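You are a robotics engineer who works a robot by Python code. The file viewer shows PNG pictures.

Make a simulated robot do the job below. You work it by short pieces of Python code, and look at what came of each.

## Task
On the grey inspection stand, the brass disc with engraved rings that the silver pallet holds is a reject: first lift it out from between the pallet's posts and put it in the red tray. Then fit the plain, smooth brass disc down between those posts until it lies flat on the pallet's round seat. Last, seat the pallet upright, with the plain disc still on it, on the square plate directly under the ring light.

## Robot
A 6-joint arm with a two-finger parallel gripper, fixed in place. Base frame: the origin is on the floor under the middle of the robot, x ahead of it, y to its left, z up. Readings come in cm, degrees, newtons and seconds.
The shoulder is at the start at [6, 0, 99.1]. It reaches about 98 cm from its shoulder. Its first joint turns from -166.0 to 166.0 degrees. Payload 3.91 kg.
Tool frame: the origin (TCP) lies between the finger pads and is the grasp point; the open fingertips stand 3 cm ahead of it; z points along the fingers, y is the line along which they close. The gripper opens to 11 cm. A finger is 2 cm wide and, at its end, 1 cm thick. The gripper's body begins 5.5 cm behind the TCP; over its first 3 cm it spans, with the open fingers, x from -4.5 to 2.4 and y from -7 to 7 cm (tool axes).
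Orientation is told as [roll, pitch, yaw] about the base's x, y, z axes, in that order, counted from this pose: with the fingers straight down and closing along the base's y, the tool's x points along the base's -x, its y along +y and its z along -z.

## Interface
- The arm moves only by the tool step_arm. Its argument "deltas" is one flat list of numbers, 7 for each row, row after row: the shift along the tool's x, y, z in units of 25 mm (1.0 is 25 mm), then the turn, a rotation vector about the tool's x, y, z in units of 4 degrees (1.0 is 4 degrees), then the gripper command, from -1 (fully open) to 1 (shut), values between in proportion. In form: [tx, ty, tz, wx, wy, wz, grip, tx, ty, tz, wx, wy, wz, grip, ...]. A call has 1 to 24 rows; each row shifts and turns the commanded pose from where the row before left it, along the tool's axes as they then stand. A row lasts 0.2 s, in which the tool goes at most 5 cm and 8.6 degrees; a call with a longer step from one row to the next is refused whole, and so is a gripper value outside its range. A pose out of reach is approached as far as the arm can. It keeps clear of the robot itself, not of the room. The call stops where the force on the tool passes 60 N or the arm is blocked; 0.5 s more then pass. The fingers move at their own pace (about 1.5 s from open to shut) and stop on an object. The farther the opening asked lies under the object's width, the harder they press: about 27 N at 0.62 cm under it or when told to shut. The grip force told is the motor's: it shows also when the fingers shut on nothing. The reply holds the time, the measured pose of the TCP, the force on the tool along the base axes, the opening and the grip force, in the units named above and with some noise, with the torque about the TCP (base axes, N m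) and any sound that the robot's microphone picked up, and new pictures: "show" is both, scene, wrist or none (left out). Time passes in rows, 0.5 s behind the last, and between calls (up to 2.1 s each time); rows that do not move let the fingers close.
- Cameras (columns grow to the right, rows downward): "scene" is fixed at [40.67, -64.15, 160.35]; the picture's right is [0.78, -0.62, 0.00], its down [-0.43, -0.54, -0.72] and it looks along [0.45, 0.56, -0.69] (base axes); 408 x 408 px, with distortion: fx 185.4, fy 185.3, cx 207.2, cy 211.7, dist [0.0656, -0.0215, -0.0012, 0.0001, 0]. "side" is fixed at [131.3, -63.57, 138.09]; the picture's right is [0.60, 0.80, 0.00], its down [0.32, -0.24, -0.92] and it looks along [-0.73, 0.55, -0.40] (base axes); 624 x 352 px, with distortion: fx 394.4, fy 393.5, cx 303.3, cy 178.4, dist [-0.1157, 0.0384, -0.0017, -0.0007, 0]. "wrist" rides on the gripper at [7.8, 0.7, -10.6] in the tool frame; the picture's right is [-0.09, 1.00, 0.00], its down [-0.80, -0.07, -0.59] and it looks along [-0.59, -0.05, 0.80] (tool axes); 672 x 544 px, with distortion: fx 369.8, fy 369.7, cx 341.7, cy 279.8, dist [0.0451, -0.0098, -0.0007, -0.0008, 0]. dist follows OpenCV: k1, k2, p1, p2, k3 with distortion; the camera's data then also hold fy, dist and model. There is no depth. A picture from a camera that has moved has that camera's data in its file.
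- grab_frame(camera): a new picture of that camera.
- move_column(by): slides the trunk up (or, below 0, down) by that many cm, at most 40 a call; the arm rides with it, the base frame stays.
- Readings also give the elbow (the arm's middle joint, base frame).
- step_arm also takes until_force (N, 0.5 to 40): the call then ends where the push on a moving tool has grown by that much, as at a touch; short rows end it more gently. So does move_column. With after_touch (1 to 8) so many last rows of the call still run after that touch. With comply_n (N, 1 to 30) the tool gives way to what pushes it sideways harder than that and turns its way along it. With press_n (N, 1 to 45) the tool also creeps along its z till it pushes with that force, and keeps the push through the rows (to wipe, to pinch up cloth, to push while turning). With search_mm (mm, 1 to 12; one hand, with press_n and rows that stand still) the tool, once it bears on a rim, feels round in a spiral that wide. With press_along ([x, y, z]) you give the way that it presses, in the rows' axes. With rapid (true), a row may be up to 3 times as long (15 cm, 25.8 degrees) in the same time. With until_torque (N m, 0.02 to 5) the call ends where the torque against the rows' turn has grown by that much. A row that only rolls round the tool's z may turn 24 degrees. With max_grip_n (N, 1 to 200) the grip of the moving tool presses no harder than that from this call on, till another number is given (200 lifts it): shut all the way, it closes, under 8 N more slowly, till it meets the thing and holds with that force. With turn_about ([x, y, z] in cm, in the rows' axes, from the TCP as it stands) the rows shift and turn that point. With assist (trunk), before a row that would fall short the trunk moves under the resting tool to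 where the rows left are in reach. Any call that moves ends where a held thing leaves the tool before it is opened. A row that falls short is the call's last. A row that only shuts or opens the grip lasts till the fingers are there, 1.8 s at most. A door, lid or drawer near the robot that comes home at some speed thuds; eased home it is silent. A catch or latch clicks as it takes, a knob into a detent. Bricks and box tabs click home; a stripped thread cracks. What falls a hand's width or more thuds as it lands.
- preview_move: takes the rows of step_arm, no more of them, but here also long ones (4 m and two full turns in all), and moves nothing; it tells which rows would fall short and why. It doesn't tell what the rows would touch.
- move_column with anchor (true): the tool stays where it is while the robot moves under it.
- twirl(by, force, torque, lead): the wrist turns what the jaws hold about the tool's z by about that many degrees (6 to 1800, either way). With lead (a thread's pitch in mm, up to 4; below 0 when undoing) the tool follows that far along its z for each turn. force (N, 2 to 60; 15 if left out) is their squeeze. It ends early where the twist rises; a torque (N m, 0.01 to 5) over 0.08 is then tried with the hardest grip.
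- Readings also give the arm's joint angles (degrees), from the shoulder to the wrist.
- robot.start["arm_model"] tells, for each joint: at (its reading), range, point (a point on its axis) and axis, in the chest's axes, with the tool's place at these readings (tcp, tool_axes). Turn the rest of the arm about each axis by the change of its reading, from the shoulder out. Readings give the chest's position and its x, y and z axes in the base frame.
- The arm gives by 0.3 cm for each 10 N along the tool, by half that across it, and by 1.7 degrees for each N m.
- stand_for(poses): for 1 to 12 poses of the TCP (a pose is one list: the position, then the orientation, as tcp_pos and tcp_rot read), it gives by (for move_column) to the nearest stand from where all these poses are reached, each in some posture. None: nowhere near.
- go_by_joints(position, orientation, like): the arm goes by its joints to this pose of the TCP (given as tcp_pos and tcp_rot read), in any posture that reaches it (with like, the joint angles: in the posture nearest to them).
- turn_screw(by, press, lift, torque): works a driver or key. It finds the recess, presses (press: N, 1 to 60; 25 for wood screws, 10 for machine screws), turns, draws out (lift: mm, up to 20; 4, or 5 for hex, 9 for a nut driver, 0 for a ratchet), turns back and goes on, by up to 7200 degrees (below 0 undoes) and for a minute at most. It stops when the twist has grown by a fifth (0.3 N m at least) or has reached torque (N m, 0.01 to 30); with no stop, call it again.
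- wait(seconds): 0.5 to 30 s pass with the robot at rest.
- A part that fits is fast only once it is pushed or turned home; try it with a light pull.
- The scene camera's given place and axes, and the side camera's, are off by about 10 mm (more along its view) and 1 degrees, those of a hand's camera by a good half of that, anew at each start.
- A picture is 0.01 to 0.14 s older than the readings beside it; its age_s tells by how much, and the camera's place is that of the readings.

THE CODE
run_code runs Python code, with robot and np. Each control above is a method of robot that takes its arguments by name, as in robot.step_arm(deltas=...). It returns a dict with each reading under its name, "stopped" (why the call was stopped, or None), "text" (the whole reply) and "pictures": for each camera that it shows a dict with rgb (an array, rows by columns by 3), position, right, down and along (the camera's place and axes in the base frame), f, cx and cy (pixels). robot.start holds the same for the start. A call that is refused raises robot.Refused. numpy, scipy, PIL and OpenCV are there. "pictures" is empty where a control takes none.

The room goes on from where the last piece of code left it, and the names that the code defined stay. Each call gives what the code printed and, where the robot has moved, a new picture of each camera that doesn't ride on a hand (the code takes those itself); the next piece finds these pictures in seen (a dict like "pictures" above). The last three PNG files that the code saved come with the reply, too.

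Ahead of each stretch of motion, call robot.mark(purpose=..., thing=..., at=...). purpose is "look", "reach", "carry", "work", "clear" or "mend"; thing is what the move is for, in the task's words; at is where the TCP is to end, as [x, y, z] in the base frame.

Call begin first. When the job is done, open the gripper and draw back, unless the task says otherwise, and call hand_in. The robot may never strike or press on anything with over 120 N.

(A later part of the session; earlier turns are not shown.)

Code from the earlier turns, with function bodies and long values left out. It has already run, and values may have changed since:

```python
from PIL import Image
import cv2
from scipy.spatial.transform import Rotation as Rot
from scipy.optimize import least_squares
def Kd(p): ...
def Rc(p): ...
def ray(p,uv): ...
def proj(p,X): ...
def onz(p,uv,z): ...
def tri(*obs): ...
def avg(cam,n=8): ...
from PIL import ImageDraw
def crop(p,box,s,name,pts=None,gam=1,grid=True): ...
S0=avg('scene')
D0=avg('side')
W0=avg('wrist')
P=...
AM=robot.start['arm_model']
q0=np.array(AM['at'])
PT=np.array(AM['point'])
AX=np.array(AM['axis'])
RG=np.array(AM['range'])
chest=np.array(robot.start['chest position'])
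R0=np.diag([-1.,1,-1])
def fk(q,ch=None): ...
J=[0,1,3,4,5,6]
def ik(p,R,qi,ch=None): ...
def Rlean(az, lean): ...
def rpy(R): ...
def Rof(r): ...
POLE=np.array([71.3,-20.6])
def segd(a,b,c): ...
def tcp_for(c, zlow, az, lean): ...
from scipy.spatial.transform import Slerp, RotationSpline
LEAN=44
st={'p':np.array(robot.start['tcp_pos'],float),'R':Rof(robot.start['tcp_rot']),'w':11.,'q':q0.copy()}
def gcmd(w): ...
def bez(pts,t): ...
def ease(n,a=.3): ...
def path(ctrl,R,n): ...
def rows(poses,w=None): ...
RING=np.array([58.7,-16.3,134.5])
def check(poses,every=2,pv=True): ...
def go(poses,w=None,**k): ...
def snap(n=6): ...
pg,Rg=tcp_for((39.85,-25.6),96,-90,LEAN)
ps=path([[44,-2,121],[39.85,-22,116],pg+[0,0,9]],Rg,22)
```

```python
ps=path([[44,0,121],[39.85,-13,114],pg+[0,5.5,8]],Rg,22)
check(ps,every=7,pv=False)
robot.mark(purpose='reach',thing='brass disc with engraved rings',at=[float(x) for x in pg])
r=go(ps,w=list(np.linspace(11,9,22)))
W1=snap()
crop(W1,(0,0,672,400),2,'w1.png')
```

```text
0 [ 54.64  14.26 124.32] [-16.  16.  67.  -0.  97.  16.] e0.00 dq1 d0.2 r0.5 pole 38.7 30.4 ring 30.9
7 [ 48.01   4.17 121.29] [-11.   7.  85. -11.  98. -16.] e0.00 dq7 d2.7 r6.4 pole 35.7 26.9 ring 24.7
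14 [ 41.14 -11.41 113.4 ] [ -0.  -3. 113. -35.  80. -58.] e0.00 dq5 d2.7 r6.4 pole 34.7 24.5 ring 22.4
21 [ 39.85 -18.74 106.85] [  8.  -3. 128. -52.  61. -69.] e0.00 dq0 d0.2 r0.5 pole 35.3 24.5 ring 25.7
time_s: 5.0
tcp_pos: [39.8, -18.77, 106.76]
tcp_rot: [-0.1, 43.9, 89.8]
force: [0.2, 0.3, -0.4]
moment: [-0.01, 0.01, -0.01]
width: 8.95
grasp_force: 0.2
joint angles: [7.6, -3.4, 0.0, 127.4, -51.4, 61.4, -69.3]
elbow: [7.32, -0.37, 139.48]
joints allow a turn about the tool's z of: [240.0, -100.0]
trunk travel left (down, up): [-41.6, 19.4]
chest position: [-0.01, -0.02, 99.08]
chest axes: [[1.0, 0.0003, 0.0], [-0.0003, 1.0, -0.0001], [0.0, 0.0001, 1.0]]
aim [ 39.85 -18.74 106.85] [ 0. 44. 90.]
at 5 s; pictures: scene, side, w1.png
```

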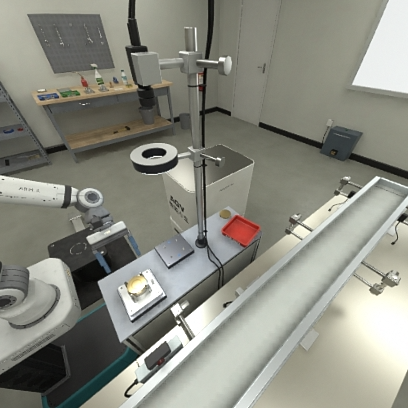

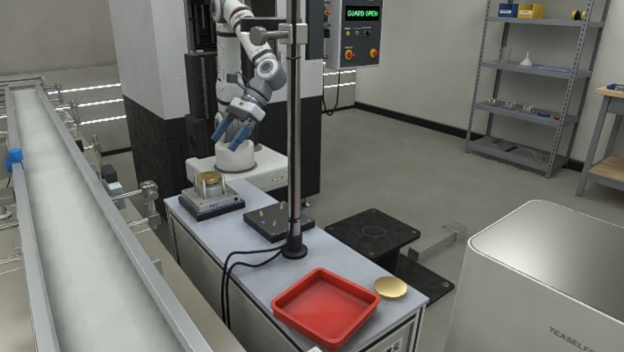

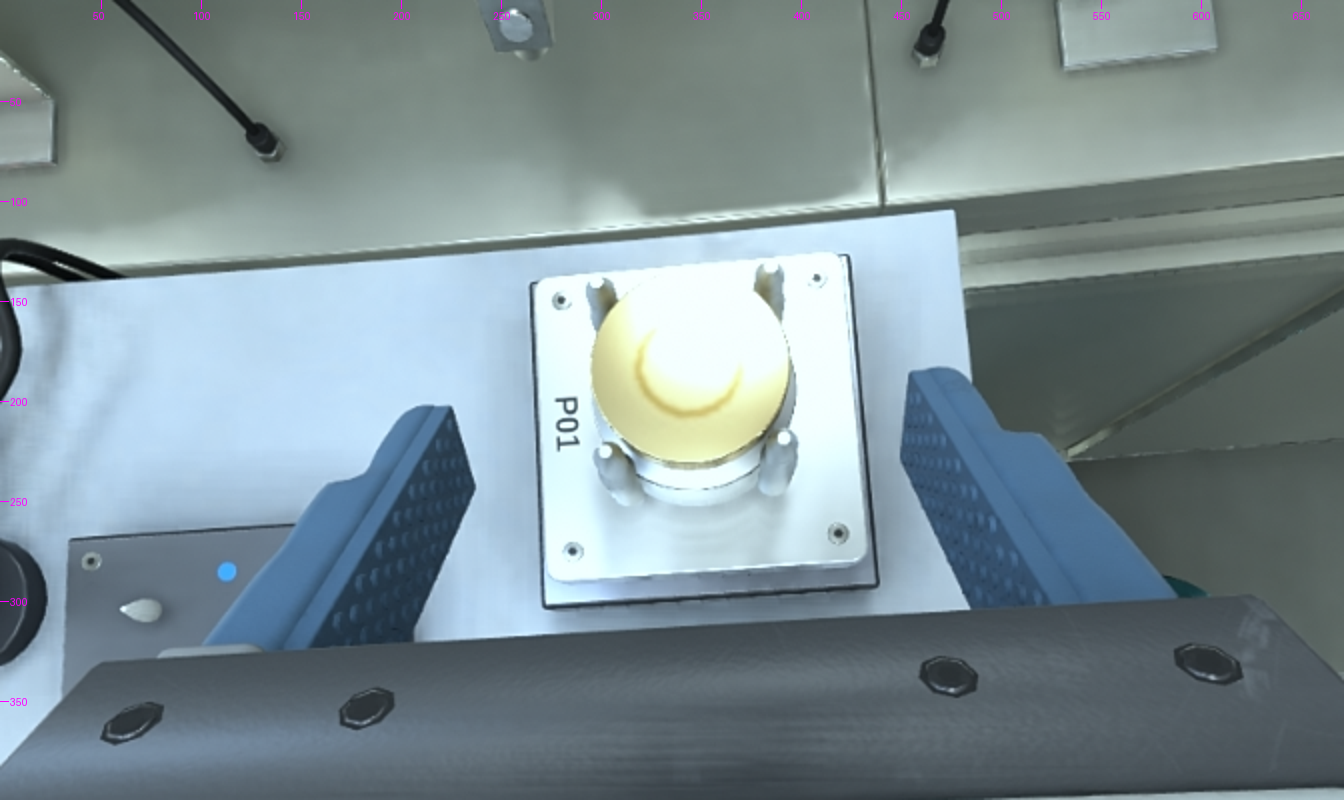

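```python
D1=avg('side',16);S1=avg('scene',16)
crop(W1,(255,115,450,315),6,'w1.png',gam=2.2)
crop(D1,(175,95,285,225),9,'d1.png')
crop(S1,(75,215,175,325),10,'s1.png',gam=1.5)
print({k:v for k,v in W1.items() if k!='rgb'})
print(W1['tR'].T@(W1['position']-W1['tp']), Rc(W1)@W1['tR'])
```

```text
{'position': array([ 39.21, -16.91, 120.01]), 'right': array([-1.  ,  0.07, -0.06]), 'down': array([ 0.07,  0.99, -0.13]), 'along': array([ 0.05, -0.13, -0.99]), 'f': 369.8, 'cx': 341.7, 'cy': 279.8, 'fy': 369.7, 'dist': array([ 0.05, -0.01, -0.  , -0.  ,  0.  ]), 'model': 'radial', 'age_s': 0.085, 'tp': array([ 39.8 , -18.77, 106.76]), 'tR': array([[-0.  , -1.  , -0.  ],
       [-0.72,  0.  , -0.69],
       [ 0.69, -0.  , -0.72]]), 'w': 8.95}
[  7.85   0.58 -10.84] [[-0.09  1.   -0.  ]
 [-0.8  -0.07 -0.6 ]
 [-0.59 -0.05  0.8 ]]
at 5 s; pictures: w1.png, d1.png, s1.png
```

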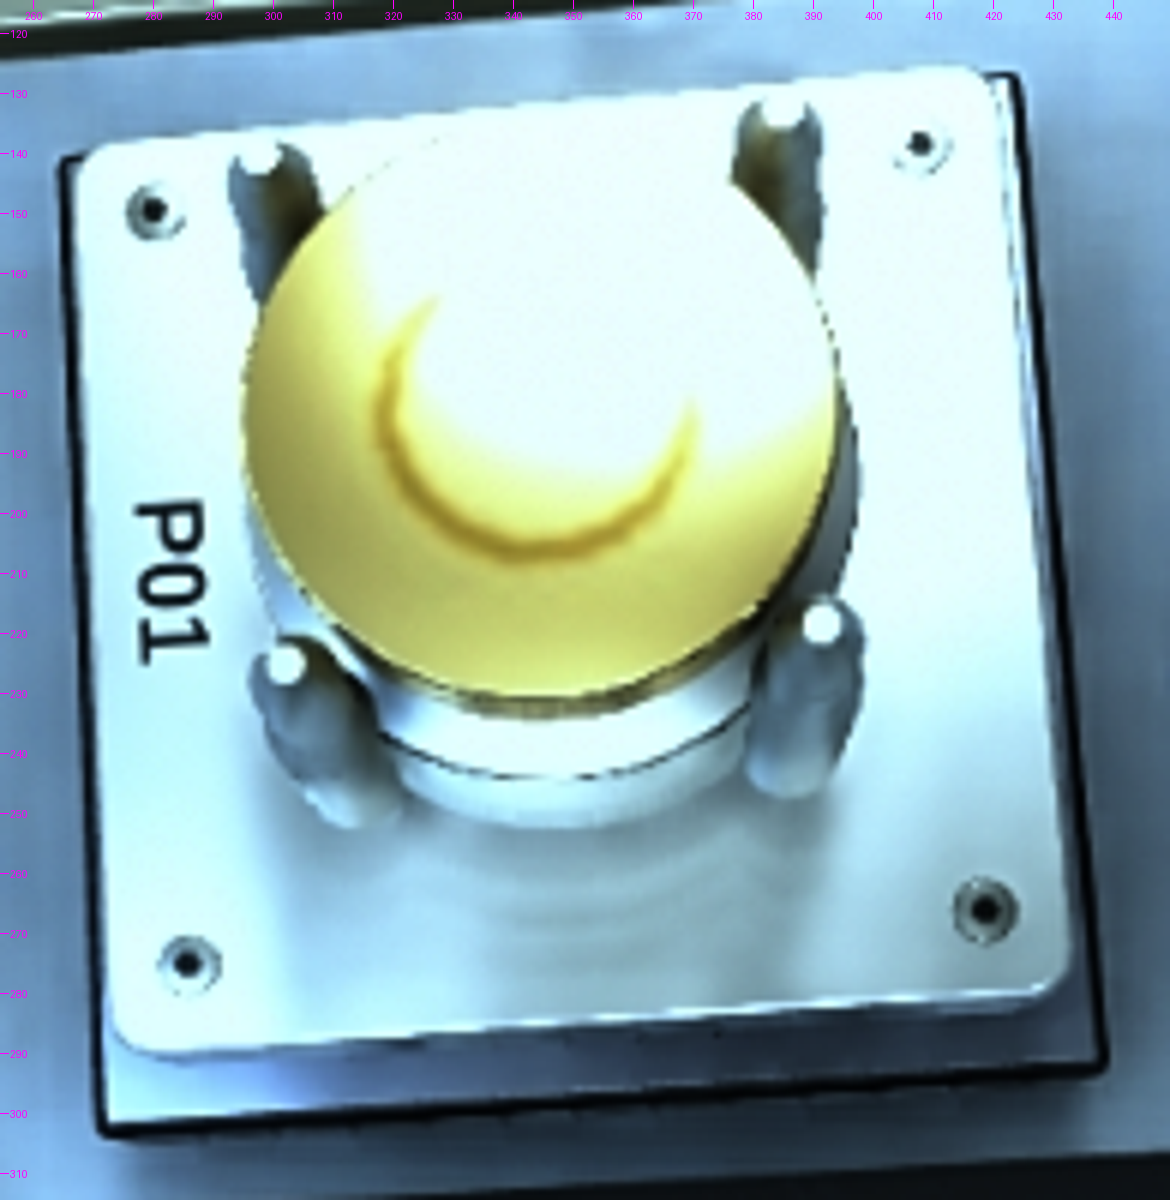

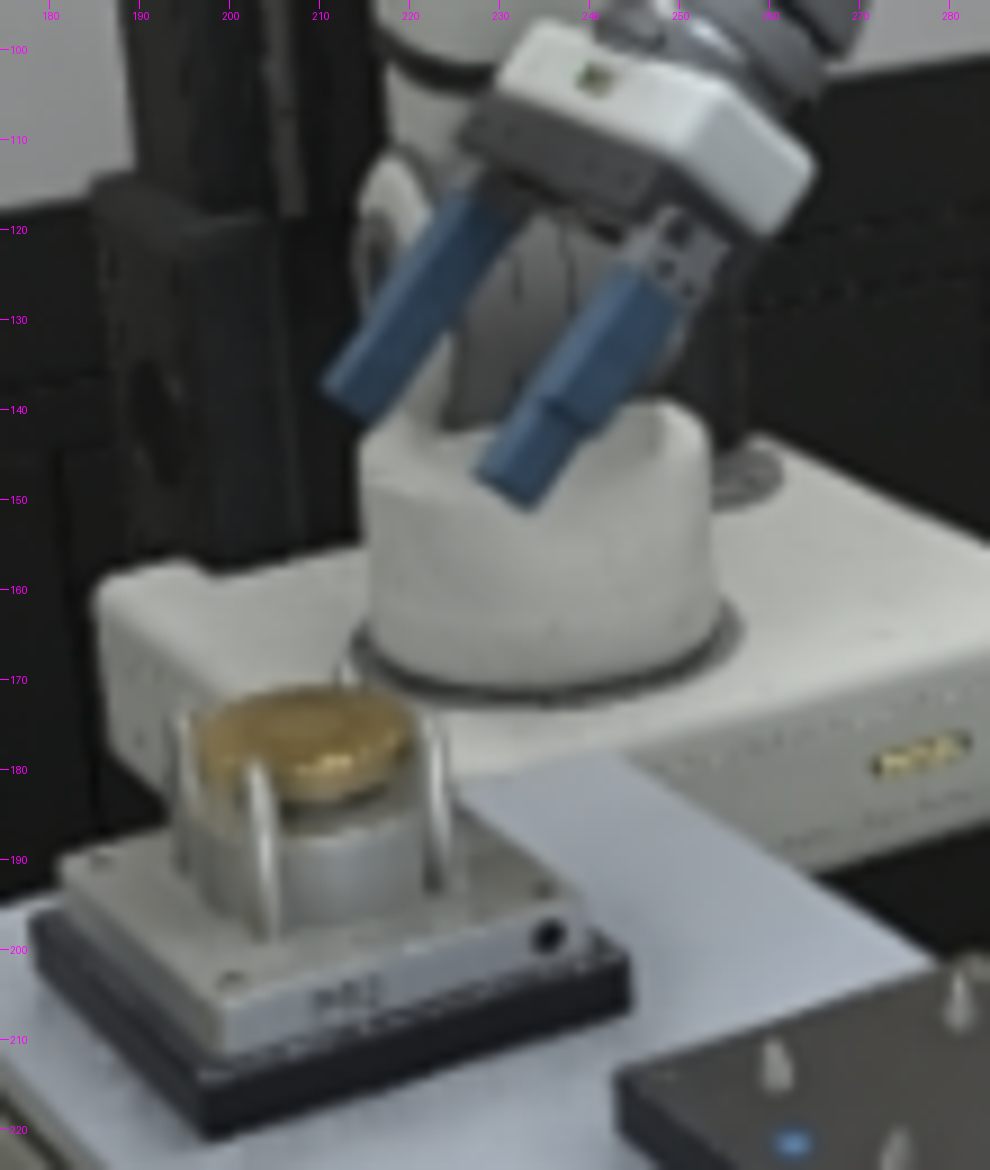

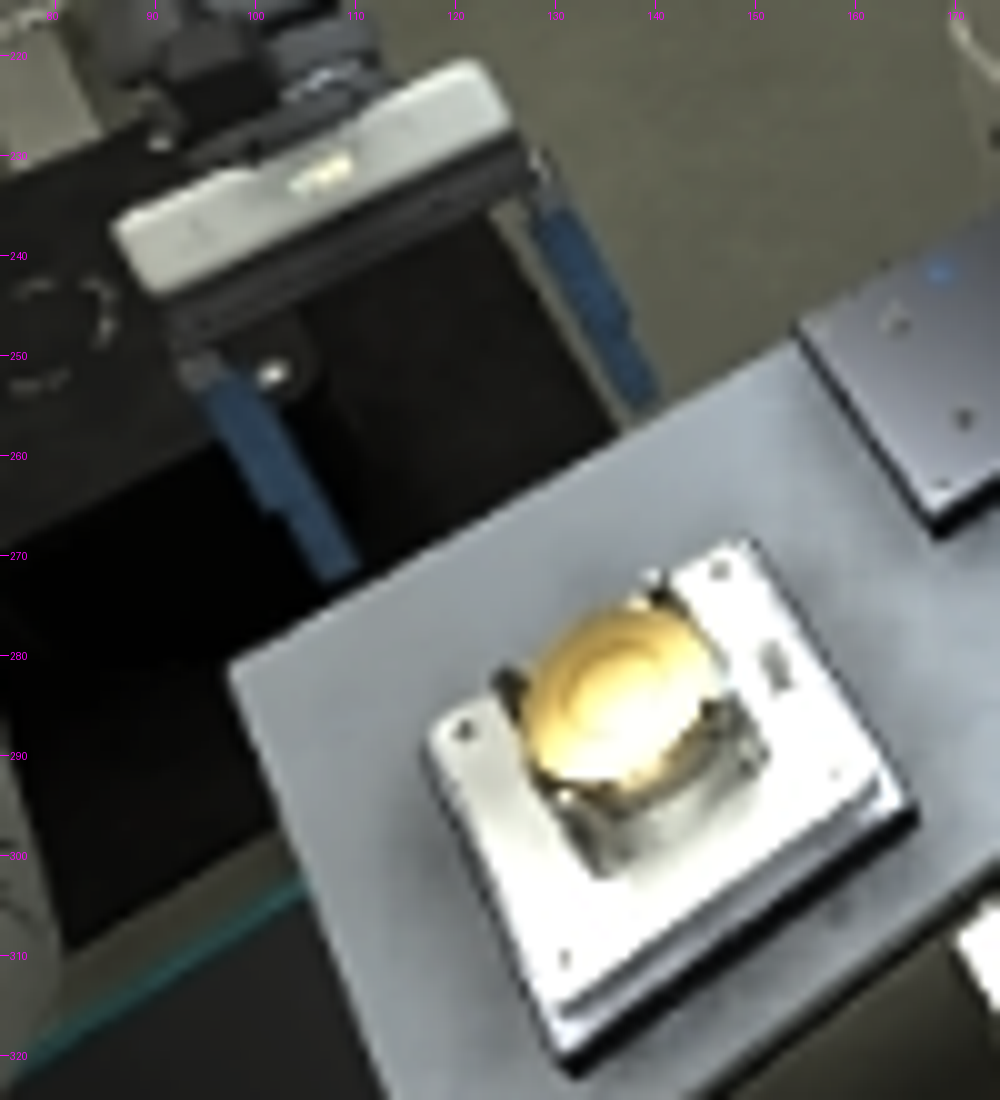

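```python
def tiles(items,name,h=15,s=10,cols=4,gam=1):
    n=len(items);T=2*h*s;im=Image.new('RGB',(cols*T,-(-n//cols)*T))
    for i,(p,(u,v)) in enumerate(items):
        M=np.array([[1/s,0,u-h+.5/s],[0,1/s,v-h+.5/s]])
        t=cv2.warpAffine(p['rgb'],M,(T,T),flags=cv2.INTER_CUBIC|cv2.WARP_INVERSE_MAP).astype(float)
        t=(255*((t-t.min())/(t.max()-t.min()+1e-6))**gam).astype(np.uint8)
        t=Image.fromarray(t);d=ImageDraw.Draw(t);c=T/2
        for a,b in[(-12,-4),(4,12)]: d.line([(c+a,c),(c+b,c)],fill=(255,0,0));d.line([(c,c+a),(c,c+b)],fill=(255,0,0))
        d.text((3,3),'%d: %.1f %.1f'%(i,u,v),fill=(255,0,255));d.rectangle([0,0,T-1,T-1],outline=(0,0,0))
        im.paste(t,((i%cols)*T,(i//cols)*T))
    im.save(name)
tiles([(W0,(201,205)),(W0,(214,245)),(W0,(481,183)),(W0,(475,228)),
       (W1,(225.5,202.5)),(W1,(237.5,243)),(W1,(454,185.5)),(W1,(450,229)),
       (D0,(344,78)),(D0,(375.5,74.3)),(D1,(233,151.5)),(D1,(215,142)),
       (S0,(120.3,169)),(S0,(109.5,157)),(S1,(108.7,272)),(S1,(139.3,254.7))],'t.png')
tiles([(W1,(45,280)),(W1,(113,285.3)),(W1,(34,269)),(W1,(60.5,304.5)),
       (W0,(66.7,193.6)),(W0,(47.4,148.5)),(W0,(65.3,202)),(W0,(67,177.8)),
       (W1,(477,104.5)),(D1,(170-6.5,200)),(D1,(200,203.2)),(D1,(235,193.3)),
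       (S1,(120.9,287.4)),(S1,(146.5,271.5)),(S1,(131,310.3)),(S1,(158,291.8))],'t2.png')
```

```text
at 5 s; pictures: t.png, t2.png
```

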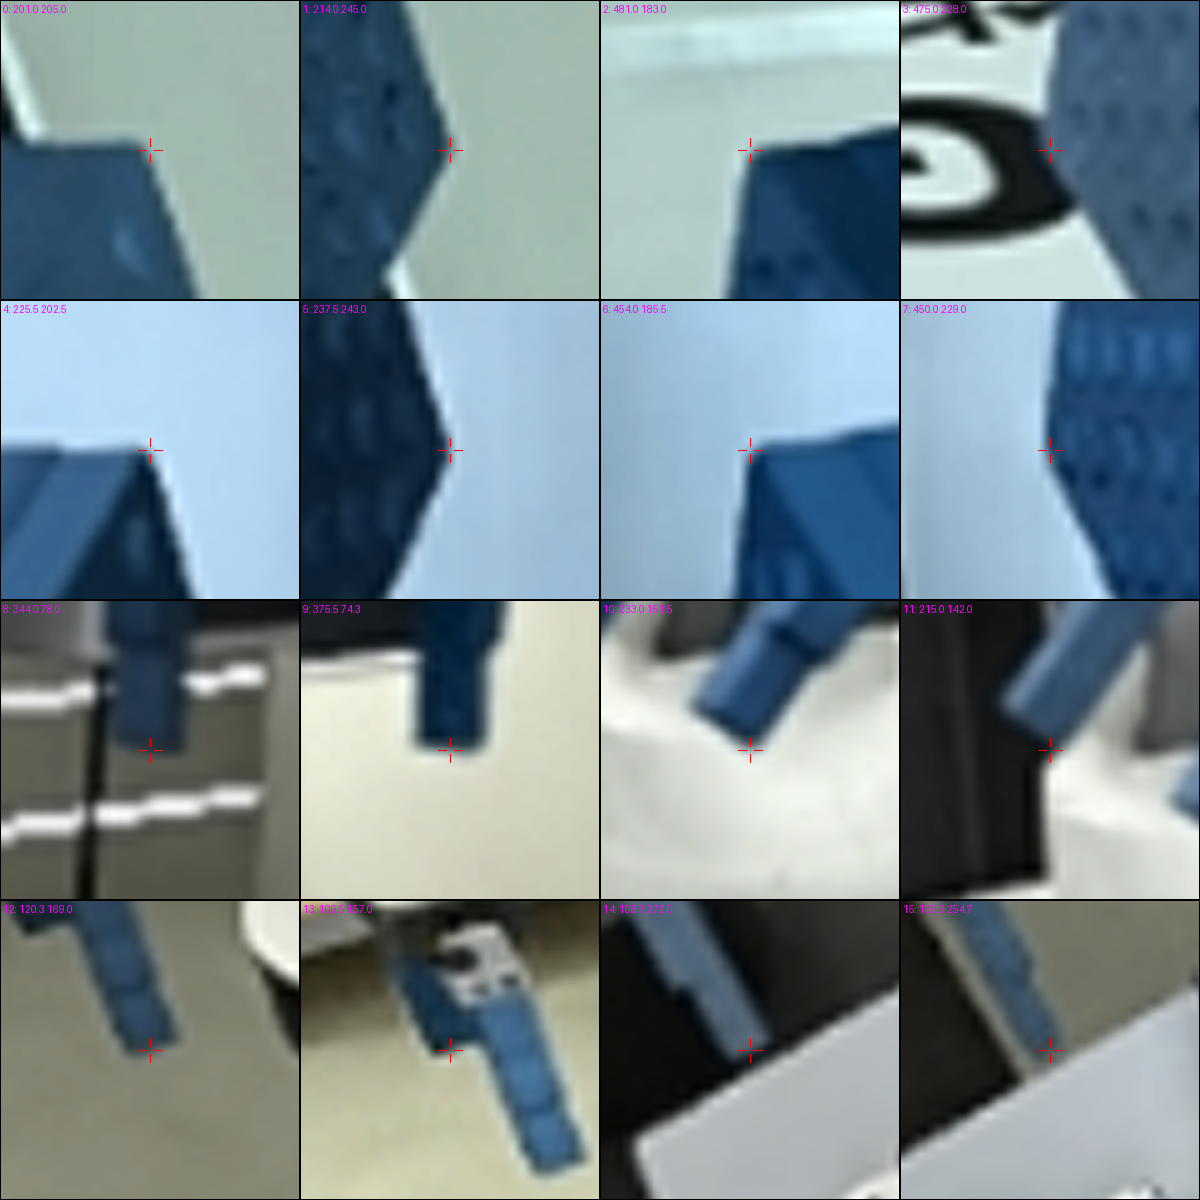

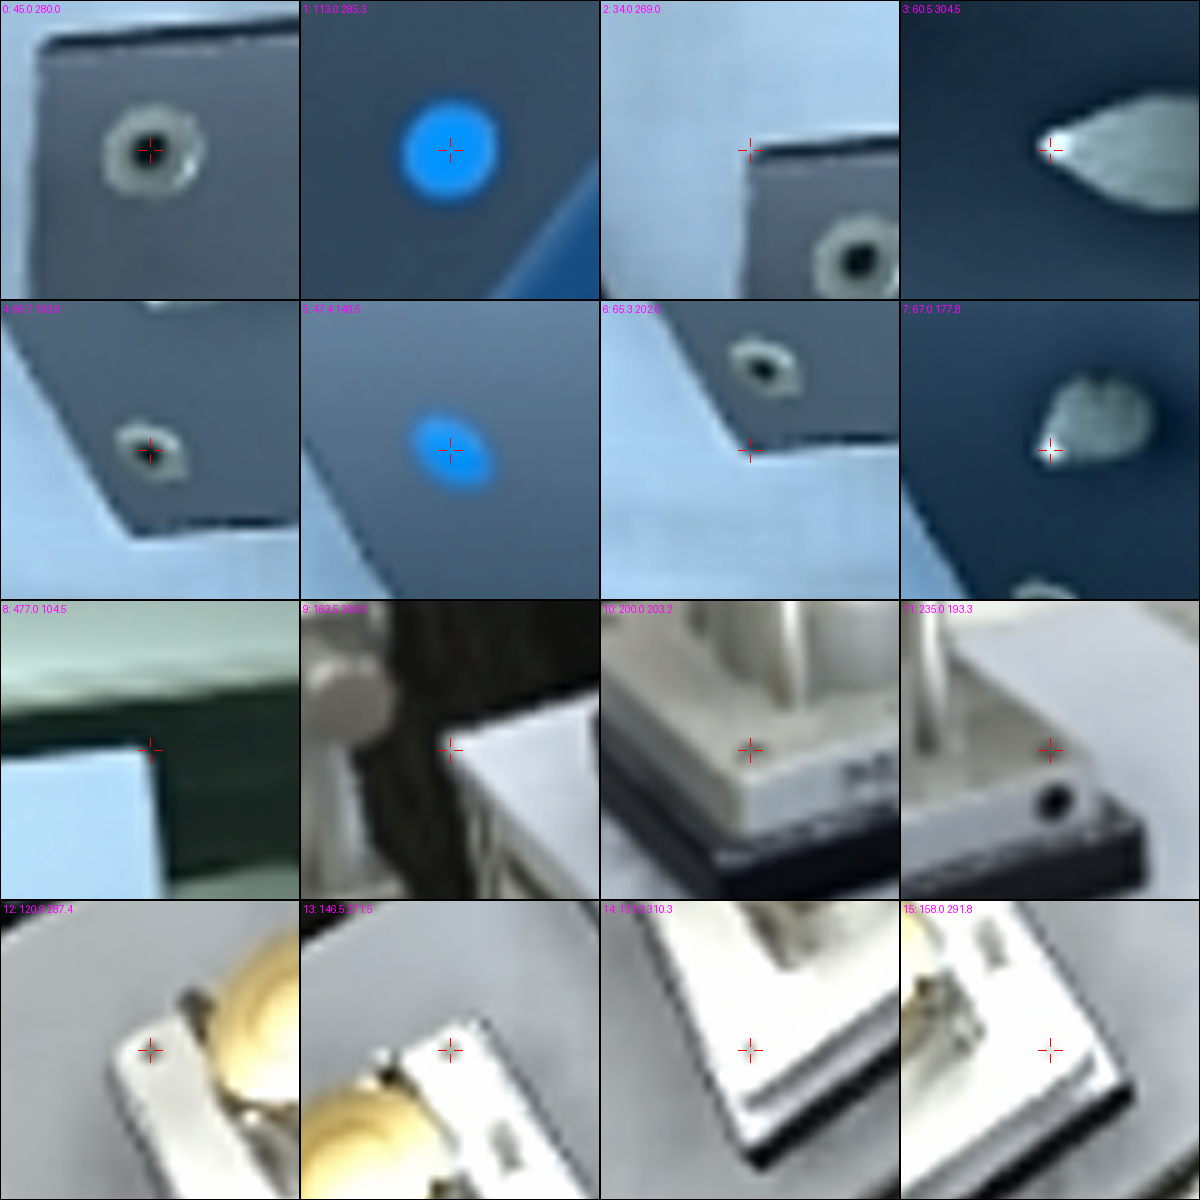

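```python
CAMR=(Rc(W0)@W0['tR']+Rc(W1)@W1['tR'])/2; u_,s_,v_=np.linalg.svd(CAMR);CAMR=u_@v_
CAMP=np.array([7.8,.7,-10.6])
par={};prior={}
def addp(k,v,sig=None):
    par[k]=np.atleast_1d(np.array(v,float))
    if sig is not None: prior[k]=(par[k].copy(),np.array(sig,float))
addp('cW',np.zeros(6),[.6]*3+[.6]*3);addp('cS',np.zeros(6),[1.2]*3+[1]*3);addp('cD',np.zeros(6),[1.2]*3+[1]*3)
VW={}
def addview(n,p): VW[n]=p;addp('v'+n,np.zeros(6),[.06]*3+[.12]*3)
addview('W0',W0);addview('W1',W1)
addp('pal',[39.85,-25.8,92.2,0]);addp('palg',[4.9,2.75,5.5])
addp('pl',[58.7,-16.3,89.8,0]);addp('plg',[6.5,5.5,4.7,3.2,1.4])
addp('src',[39.9,-26.,0])
addp('stand',[28.3,99.6,-36,-9.6,88.1,0])
addp('fing',[1,3,0],[.08,.05,.05])
def Rz(a): return Rot.from_euler('z',a,degrees=True).as_matrix()
def tool(n,P=None):
    P=P or par;v=P['v'+n];return VW[n]['tp']+v[:3],Rot.from_rotvec(v[3:],degrees=True).as_matrix()@VW[n]['tR']
def camat(p,R,P=None):
    P=P or par;c=dict(W0);c['position']=p+R@(CAMP+P['cW'][:3]);M=Rot.from_rotvec(P['cW'][3:],degrees=True).as_matrix()@CAMR@R.T
    c['right'],c['down'],c['along']=M;return c
def cam(n,P=None):
    P=P or par
    if n in VW:
        c=camat(*tool(n,P),P);c['rgb']=VW[n]['rgb'];return c
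    b={'S':S0,'D':D0}[n];c=dict(b);d=P['c'+n];c['position']=b['position']+d[:3]
    c['right'],c['down'],c['along']=Rot.from_rotvec(d[3:],degrees=True).as_matrix()@Rc(b);return c
def pt(k,P=None):
    P=P or par;t=k[0]
    if t=='free': return P[k[1]]
    if t=='tool': p,R=tool(k[1],P);return p+R@np.array(k[2])
    if t=='tip': p,R=tool(k[1],P);f=P['fing'];return p+R@np.array([k[2]*f[0],k[3]*(VW[k[1]]['w']/2+f[2]+k[4]),f[1]])
    a,b=k[1:3]
    if t in('pscrew','post'):
        g=P['palg'];l=[a*g[0],b*g[0],0] if t=='pscrew' else [a*g[1],b*g[1],g[2]];o=P[k[3] if len(k)>3 else 'pal'];return o[:3]+Rz(o[3])@l
    if t=='stand': s=P['stand'];return Rz(s[5])@np.array([s[0] if a<0 else s[1],s[2] if b<0 else s[3],s[4]])
    g=P['plg']
    if t=='srcc': return np.r_[P['src'][:2],P['pl'][2]]+Rz(P['src'][2])@[a*g[0],b*g[0],0]
    l={'corner':[a*g[0],b*g[0],0],'tscrew':[a*g[1],b*g[1],0.03],'blue':[0,b*g[2],0.02],'pin':[a*g[3],b*g[3],g[4]]}[t]
    return P['pl'][:3]+Rz(P['pl'][3])@l
OBS=[]
def ob(c,k,uv,s=.4): OBS.append((c,k,np.array(uv,float),s))
for c,L in {'W0':[(200.6,204.3),(214.2,245),(480.9,183),(474.2,227.5)],'W1':[(225.5,202.2),(237.4,243.2),(454,185.3),(449.3,229.4)]}.items():
    for (a,b),uv in zip([(1,-1),(-1,-1),(1,1),(-1,1)],L): ob(c,('tip',c,a,b,0),uv,.6)
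ob('D',('tip','W0',0,-1,.5),(343.8,77.8),.6);ob('D',('tip','W0',0,1,.5),(375.6,74),.6)
ob('D',('tip','W1',-1,-1,.7),(233.2,151.5),.7);ob('D',('tip','W1',-1,1,0),(215.2,141.8),.7);ob('D',('tip','W1',1,-1,.3),(227,147.2),.7);ob('D',('tip','W1',1,1,.5),(210,137.3),.7)
ob('S',('tip','W0',0,-1,.5),(120.4,168.6),.6);ob('S',('tip','W1',-1,1,.5),(109,272.4),.7);ob('S',('tip','W1',-1,-1,.5),(139.3,254.8),.7)
for (a,b),uv in {(1,-1):(280,149.5),(-1,-1):(407.8,138.5),(1,1):(285.8,275),(-1,1):(418.7,266)}.items(): ob('W1',('pscrew',a,b),uv,.3)
for (a,b),uv in {(1,1):(302.3,225.3),(-1,1):(391.3,218.2),(1,-1):(297.5,140.3),(-1,-1):(384.7,132.3)}.items(): ob('W1',('post',a,b),uv,.5)
for (a,b),uv in {(-1,1):(120.9,287.4),(1,1):(146.4,271.4),(-1,-1):(130.9,310.3),(1,-1):(158,291.9)}.items(): ob('S',('pscrew',a,b),uv,.3)
for (a,b),uv in {(1,-1):(200.1,203.2),(1,1):(234.9,193.3),(-1,-1):(185.5,190.2)}.items(): ob('D',('pscrew',a,b),uv,.3)
for (a,b),uv in {(1,-1):(202.8,178.8),(1,1):(222.6,173.6),(-1,-1):(194.7,173),(-1,1):(212.8,168)}.items(): ob('D',('post',a,b),uv,.8)
ob('S',('post',-1,-1),(131,294.2),.6);ob('S',('post',1,1),(139.7,272.3),.6)
for c,k,uv,s in [('W0',('corner',-1,1),(112.5,78.5),.7),('S',('corner',-1,1),(153.3,246.7),.6),('D',('corner',-1,1),(283,200),.8),
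 ('W0',('corner',1,1),(160.5,195.5),.7),('S',('corner',1,1),(179,232.7),.6),('D',('corner',1,1),(314.3,220),.6),
 ('W0',('corner',1,-1),(65.1,202.3),.7),('S',('corner',1,-1),(193,249.5),.6),('D',('corner',1,-1),(271.5,236.5),.6),('W1',('corner',1,-1),(33.8,269.5),1),
 ('S',('corner',-1,-1),(167.7,266),.6),('D',('corner',-1,-1),(242.7,214),.6),
 ('W0',('blue',0,-1),(47.6,148.6),.3),('S',('blue',0,-1),(178.7,254.6),.3),('D',('blue',0,-1),(262.6,221.5),.3),('W1',('blue',0,-1),(113,285.3),.3),
 ('W0',('blue',0,1),(123.1,143.8),.3),('S',('blue',0,1),(168.5,241.7),.3),
 ('W0',('tscrew',1,-1),(66.7,193.7),.3),('W1',('tscrew',1,-1),(45,280),.3),('W0',('tscrew',-1,-1),(10.3,96.6),.3),('W0',('tscrew',-1,1),(107,89.9),.3),('W0',('tscrew',1,1),(149.2,188.5),.3),
 ('W0',('pin',1,-1),(67,177.8),.6),('W1',('pin',1,-1),(61,304.3),.6),('W0',('pin',-1,-1),(36.3,123),.6),('W0',('pin',-1,1),(92,119),.6),('W0',('pin',1,1),(118,174.2),.6),
 ('D',('pin',-1,-1),(260.4,210),.7),('D',('pin',-1,1),(281,202.8),.7),('D',('pin',1,-1),(274,219.8),.7),
 ('W1',('stand',-1,-1),(477,104.2),.7),('D',('stand',-1,-1),(162.8,199),.7),('S',('stand',-1,1),(97,281),.5),('D',('stand',-1,1),(242.5,177.7),.7),('S',('stand',1,1),(228,205.5),.7),('D',('stand',1,1),(429,298),.6),
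 ('W1',('srcc',1,1),(271.3,302.3),1),('W1',('srcc',-1,1),(438,292),1),('W1',('srcc',-1,-1),(423,126.8),1),('W1',('srcc',1,-1),(264.7,141),1),
 ('D',('srcc',1,-1),(197.3,214.7),.7),('D',('srcc',-1,-1),(177.7,196.5),.7),('D',('srcc',1,1),(244.3,201.3),.7)]: ob(c,k,uv,s)
def solve(verbose=True):
    ks=list(par);ix=np.cumsum([0]+[len(par[k]) for k in ks])
    un=lambda x:{k:x[a:b] for k,a,b in zip(ks,ix,ix[1:])}
    cs=sorted({o[0] for o in OBS})
    def f(x):
        P=un(x);r=[]
        for c in cs:
            O=[o for o in OBS if o[0]==c]
            r.append(((proj(cam(c,P),[pt(o[1],P) for o in O])-[o[2] for o in O])/np.array([o[3] for o in O])[:,None]).ravel())
        r+=[(P[k]-m)/s for k,(m,s) in prior.items()];return np.concatenate(r)
    s=least_squares(f,np.concatenate([par[k] for k in ks]),loss='soft_l1',f_scale=2,max_nfev=25)
    par.update(un(s.x));sd=un(np.sqrt(np.diag(np.linalg.pinv(s.jac.T@s.jac))))
    print('rms',np.sqrt(np.mean(s.fun**2)))
    for k in ks: print(k,par[k],'+-',sd[k])
    for c,k,uv,sg in OBS:
        e=proj(cam(c),pt(k))[0]-uv
        if np.linalg.norm(e)>2.2*sg: print('  big',c,k,e)
solve()
```

```text
rms 1.192890443376534
cW [-0.85  0.04 -0.12  0.16  0.11  0.53] +- [0.06 0.04 0.1  0.18 0.14 0.09]
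cS [ 0.8   0.03  0.5   0.46  0.36 -0.1 ] +- [0.51 0.5  0.52 0.4  0.36 0.28]
cD [-0.45 -0.19  0.09 -0.05 -0.57  0.08] +- [0.44 0.44 0.53 0.29 0.26 0.14]
vW0 [-0.03  0.03 -0.03 -0.16  0.09  0.04] +- [0.06 0.06 0.06 0.13 0.12 0.11]
vW1 [ 0.03 -0.03  0.03  0.08  0.05 -0.17] +- [0.06 0.06 0.06 0.12 0.11 0.15]
pal [ 39.82 -25.41  92.21   0.02] +- [0.07 0.09 0.14 0.18]
palg [4.93 2.72 5.31] +- [0.02 0.02 0.07]
pl [ 59.2  -16.34  90.3    0.74] +- [0.09 0.09 0.14 0.19]
plg [6.55 5.44 4.53 3.09 1.32] +- [0.03 0.02 0.02 0.02 0.05]
src [ 39.86 -25.43   0.08] +- [0.08 0.12 0.35]
stand [ 28.16  99.69 -34.92  -8.99  88.    -0.16] +- [0.2  0.27 0.24 0.28 0.22 0.26]
fing [0.96 3.02 0.03] +- [0.01 0.05 0.03]
  big W0 ('corner', 1, 1) [ 1.96 -0.89]
  big D ('corner', 1, 1) [ 0.77 -1.5 ]
  big W0 ('corner', 1, -1) [-2.92 -0.15]
  big W1 ('corner', 1, -1) [-0.81 -2.16]
  big W1 ('blue', 0, -1) [-0.62  0.25]
  big W0 ('tscrew', 1, -1) [-0.99 -0.19]
  big W1 ('tscrew', 1, -1) [ 0.77 -0.39]
  big W0 ('tscrew', -1, -1) [-0.79  1.99]
  big W0 ('tscrew', -1, 1) [0.96 0.5 ]
  big W0 ('tscrew', 1, 1) [ 1.09 -1.39]
  big W1 ('srcc', 1, 1) [-0.15 -2.58]
  big W1 ('srcc', -1, 1) [-0.42 -3.33]
  big W1 ('srcc', -1, -1) [0.1  2.31]
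  big W1 ('srcc', 1, -1) [0.15 2.4 ]
at 5 s; pictures: none, as the robot has not moved
```

```python
addp('plg2',[6.5,5.5,3.1]);addp('srcg',[6.5,6.5,90.2])
_pt=pt
def pt(k,P=None):
    P=P or par;t=k[0]
    if t in('corner','tscrew','pin'):
        a,b=k[1:3];g=P['plg'];h=P['plg2']
        l={'corner':[a*g[0],b*h[0],0],'tscrew':[a*g[1],b*h[1],0.03],'pin':[a*g[3],b*h[2],g[4]]}[t]
        return P['pl'][:3]+Rz(P['pl'][3])@l
    if t=='srcc':
        a,b=k[1:3];g=P['srcg'];return np.r_[P['src'][:2],g[2]]+Rz(P['src'][2])@[a*g[0],b*g[1],0]
    return _pt(k,P)
solve()
def circ(c,r,n=60): 
    a=np.linspace(0,2*np.pi,n,endpoint=False);return np.array(c)+np.c_[r*np.cos(a),r*np.sin(a),0*a]
def fitc(c,uvs,z):
    X=np.array([onz(c,uv,z)[:2] for uv in uvs]);s=least_squares(lambda x:np.linalg.norm(X-x[:2],axis=1)-x[2],[*X.mean(0),3]);return s.x,np.std(s.fun).round(3)
cv=lambda L:[(255+x/6-.5,115+y/6-.5) for x,y in L]
c1=cam('W1')
for z in (96.3,96.8,97.3): print('disc',z,*fitc(c1,cv([(241,410),(262,305),(322,216),(400,158),(733,182),(812,275),(840,390),(822,510),(760,608),(650,678),(540,696),(420,672),(320,603),(260,510)]),z))
for z in (94.2,94.7,95.2,95.7): print('boss',z,*fitc(c1,cv([(380,733),(450,765),(540,778),(640,762),(745,706),(838,585),(860,480),(850,400),(252,570),(275,630)]),z))
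print('boss bottom',onz(c1,cv([(548,829)])[0],par['pal'][2]))
```

```text
rms 0.5060779102938493
cW [-0.71 -0.02 -0.25  0.41 -0.13  0.45] +- [0.06 0.04 0.1  0.17 0.14 0.09]
cS [0.81 0.06 1.08 0.68 0.26 0.01] +- [0.51 0.5  0.53 0.4  0.35 0.28]
cD [ 0.32  0.06 -0.12 -0.21 -0.27  0.18] +- [0.42 0.43 0.53 0.29 0.25 0.14]
vW0 [-0.02 -0.   -0.02  0.01  0.04 -0.02] +- [0.06 0.06 0.06 0.1  0.11 0.11]
vW1 [ 0.02  0.    0.01  0.05 -0.   -0.03] +- [0.06 0.06 0.06 0.12 0.1  0.11]
pal [ 39.79 -25.38  92.02   0.09] +- [0.06 0.09 0.14 0.15]
palg [4.99 2.74 5.42] +- [0.02 0.02 0.07]
pl [ 59.37 -16.27  90.11  -0.03] +- [0.09 0.08 0.14 0.18]
plg [6.63 5.59 4.49 3.09 1.38] +- [0.04 0.02 0.02 0.03 0.04]
src [ 39.82 -25.41   0.1 ] +- [0.08 0.1  0.27]
stand [ 27.97  99.99 -35.    -8.96  87.84  -0.07] +- [0.2  0.26 0.23 0.27 0.21 0.25]
fing [0.97 3.   0.08] +- [0.01 0.05 0.03]
plg2 [6.27 5.29 3.08] +- [0.05 0.02 0.03]
srcg [ 6.66  6.86 89.95] +- [0.05 0.05 0.18]
disc 96.3 [ 39.77 -25.62   3.25] 0.023
disc 96.8 [ 39.76 -25.42   3.18] 0.022
disc 97.3 [ 39.74 -25.22   3.11] 0.022
boss 94.2 [ 39.82 -25.63   3.67] 0.013
boss 94.7 [ 39.8  -25.44   3.6 ] 0.012
boss 95.2 [ 39.79 -25.26   3.53] 0.012
boss 95.7 [ 39.77 -25.08   3.46] 0.012
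boss bottom [ 40.13 -21.79  92.02]
at 5 s; pictures: none, as the robot has not moved
```

```python
cD=cam('D');cD['rgb']=D1['rgb'];cS=cam('S');cS['rgb']=S1['rgb']
pc=par['pal'][:2]
crop(cD,(185,160,235,205),20,'a.png',pts=np.r_[proj(cD,circ([*pc,96.9],3.17,24)),proj(cD,circ([*pc,95.9],3.17,24)[[15,16,17,18,19,20,21,22,23,0,1,2]]),proj(cD,circ([*pc,94.85],3.58,24)[[15,16,17,18,19,20,21,22,23,0,1,2]])])
cv2_=lambda L:[(260+x/7-.5,255+y/7-.5) for x,y in L]
rim=cv2_([(797,212),(820,170),(895,147),(970,162),(1020,200),(1030,235),(1000,280),(930,297),(860,283),(812,248)])
print(tri((cS,(224.7,213.3)),(cD,(390,286.3))))
for z in (88.6,88.9,89.2): print(z,*fitc(cD,rim,z))
x,_=fitc(cD,rim,88.9)
crop(cD,(365,265,415,310),20,'b.png',pts=np.r_[proj(cD,circ([*x[:2],88.9],x[2],24)),proj(cD,circ([*x[:2],87.9],x[2],24))])
for k in ['tray a','tray b','tray c','tray d','pole']: print(k,*tri((cS,P[k][0][1]),(cD,P[k][1][1])))
print([onz(cD,uv,91) for uv in cv2_([(418,100),(815,300),(510,595),(100,340)])])
crop(cS,(205,195,270,255),15,'c.png',pts=proj(cS,circ([*x[:2],88.9],x[2],24)))
```

```text
(array([ 93.63, -13.22,  88.76]), [0.02, 0.02])
88.6 [ 93.42 -12.97   3.26] 0.046
88.9 [ 93.66 -13.27   3.24] 0.046
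89.2 [ 93.89 -13.58   3.22] 0.045
tray a [ 83.1  -22.33  91.21] [0.04, 0.04]
tray b [ 96.32 -19.3   91.04] [0.04, 0.04]
tray c [ 99.32 -32.69  91.19] [0.07, 0.07]
tray d [ 85.77 -35.49  90.68] [0.02, 0.02]
pole [ 71.72 -20.33  88.62] [0.04, 0.04]
[array([ 83.2 , -22.51,  91.  ]), array([ 95.9 , -19.86,  91.  ]), array([ 98.66, -32.51,  91.  ]), array([ 86.16, -35.13,  91.  ])]
at 5 s; pictures: a.png, b.png, c.png
```

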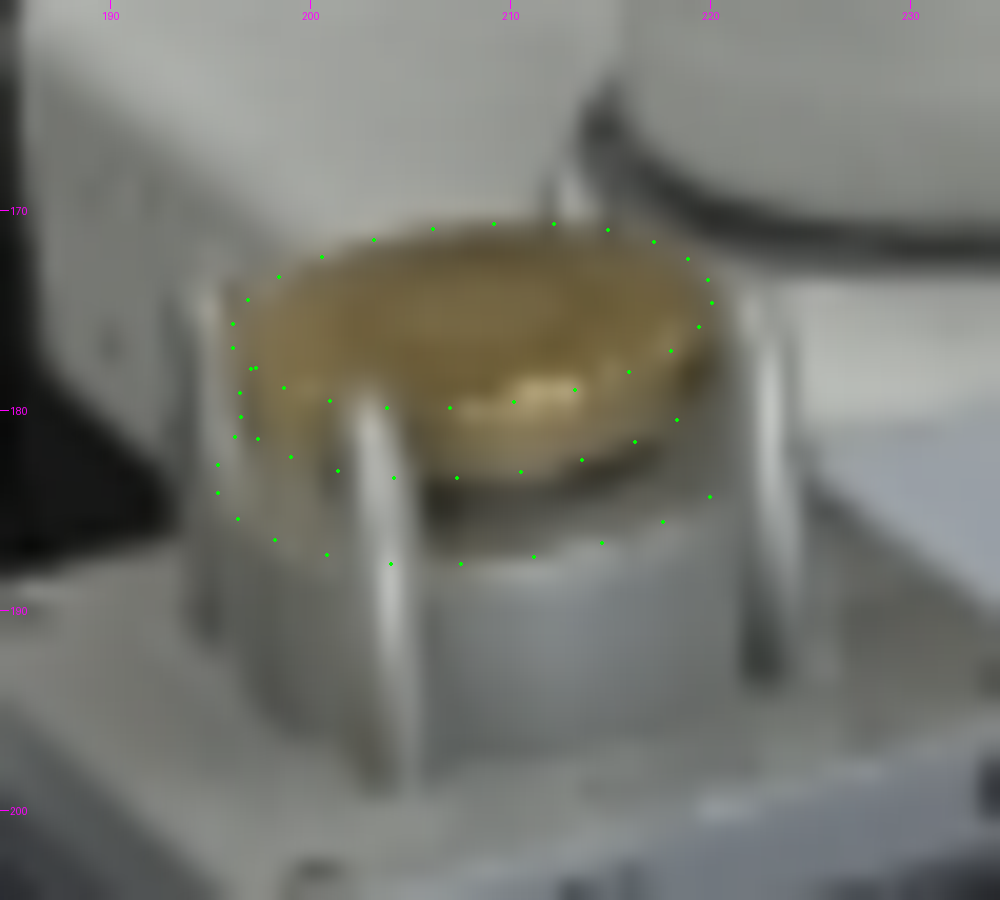

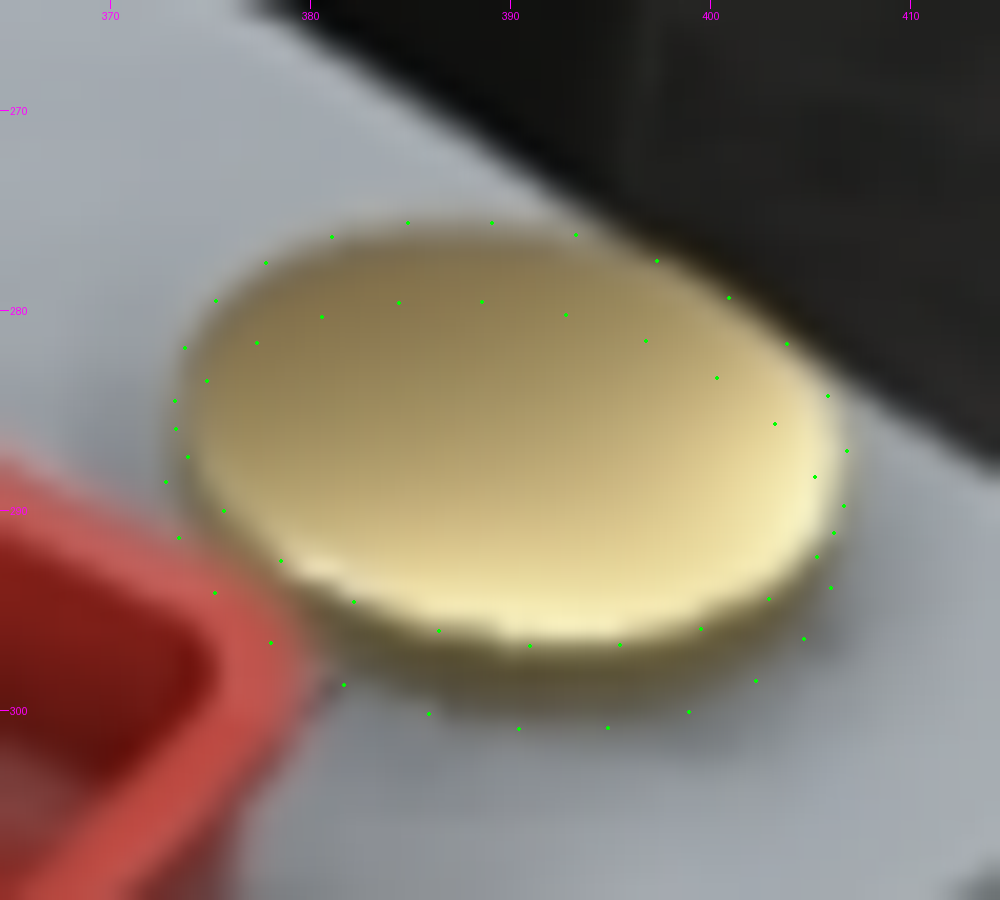

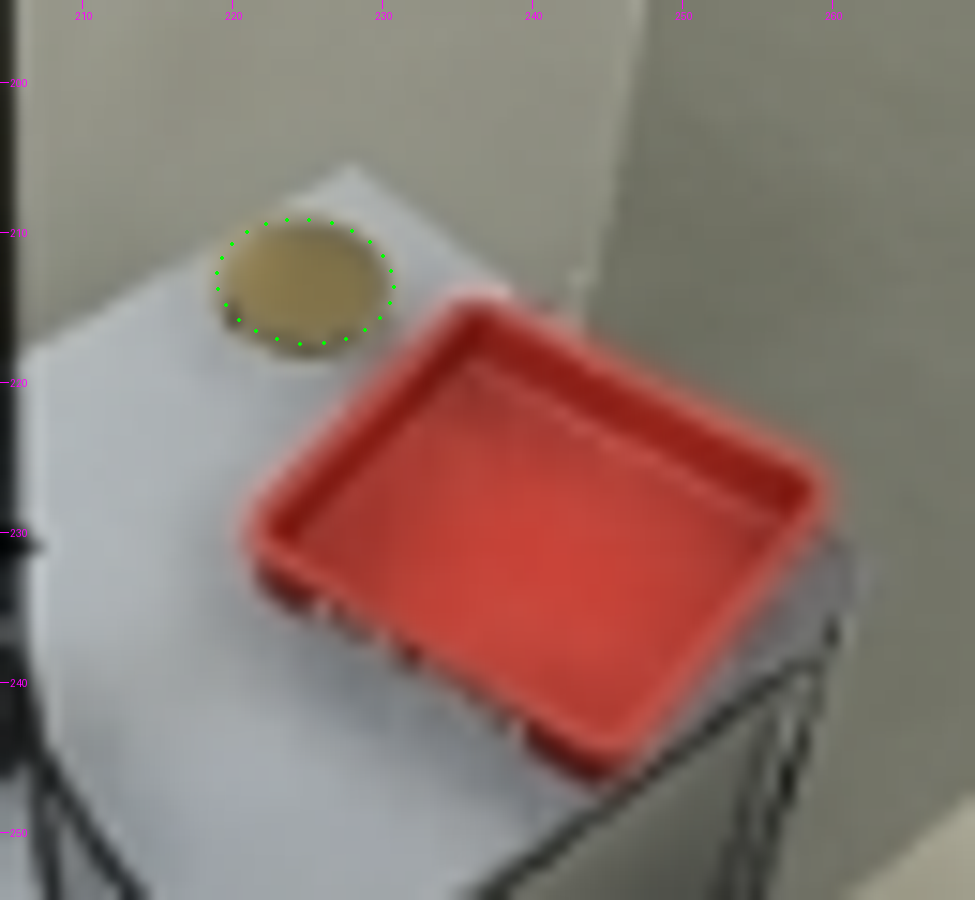

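```python
pg,Rg=tcp_for((39.79,-25.40),95.9,-90,LEAN)
ps=path([pg+[0,0.5,3.5],pg],Rg,10)
robot.mark(purpose='reach',thing='brass disc with engraved rings',at=[float(x) for x in pg])
r=go(ps,w=8.4)
W2=snap();D2=avg('side')
crop(W2,(0,0,672,400),2,'w2.png',gam=1.5)
crop(D2,(175,130,275,225),10,'d2.png')
```

```text
time_s: 7.4
tcp_pos: [39.89, -24.02, 98.81]
tcp_rot: [-0.1, 43.9, 89.8]
force: [0.5, -0.1, -0.4]
moment: [-0.03, -0.04, -0.01]
width: 8.44
grasp_force: 0.1
joint angles: [16.1, 5.6, 0.0, 132.3, -62.7, 48.4, -59.4]
elbow: [13.29, -2.24, 138.84]
joints allow a turn about the tool's z of: [230.0, -110.0]
trunk travel left (down, up): [-41.6, 19.4]
chest position: [-0.0, -0.03, 99.08]
chest axes: [[1.0, 0.0003, -0.0001], [-0.0003, 1.0, 0.0], [0.0001, 0.0, 1.0]]
aim [ 39.79 -24.04  98.75] [ 0. 44. 90.]
at 7 s; pictures: scene, side, w2.png, d2.png
```

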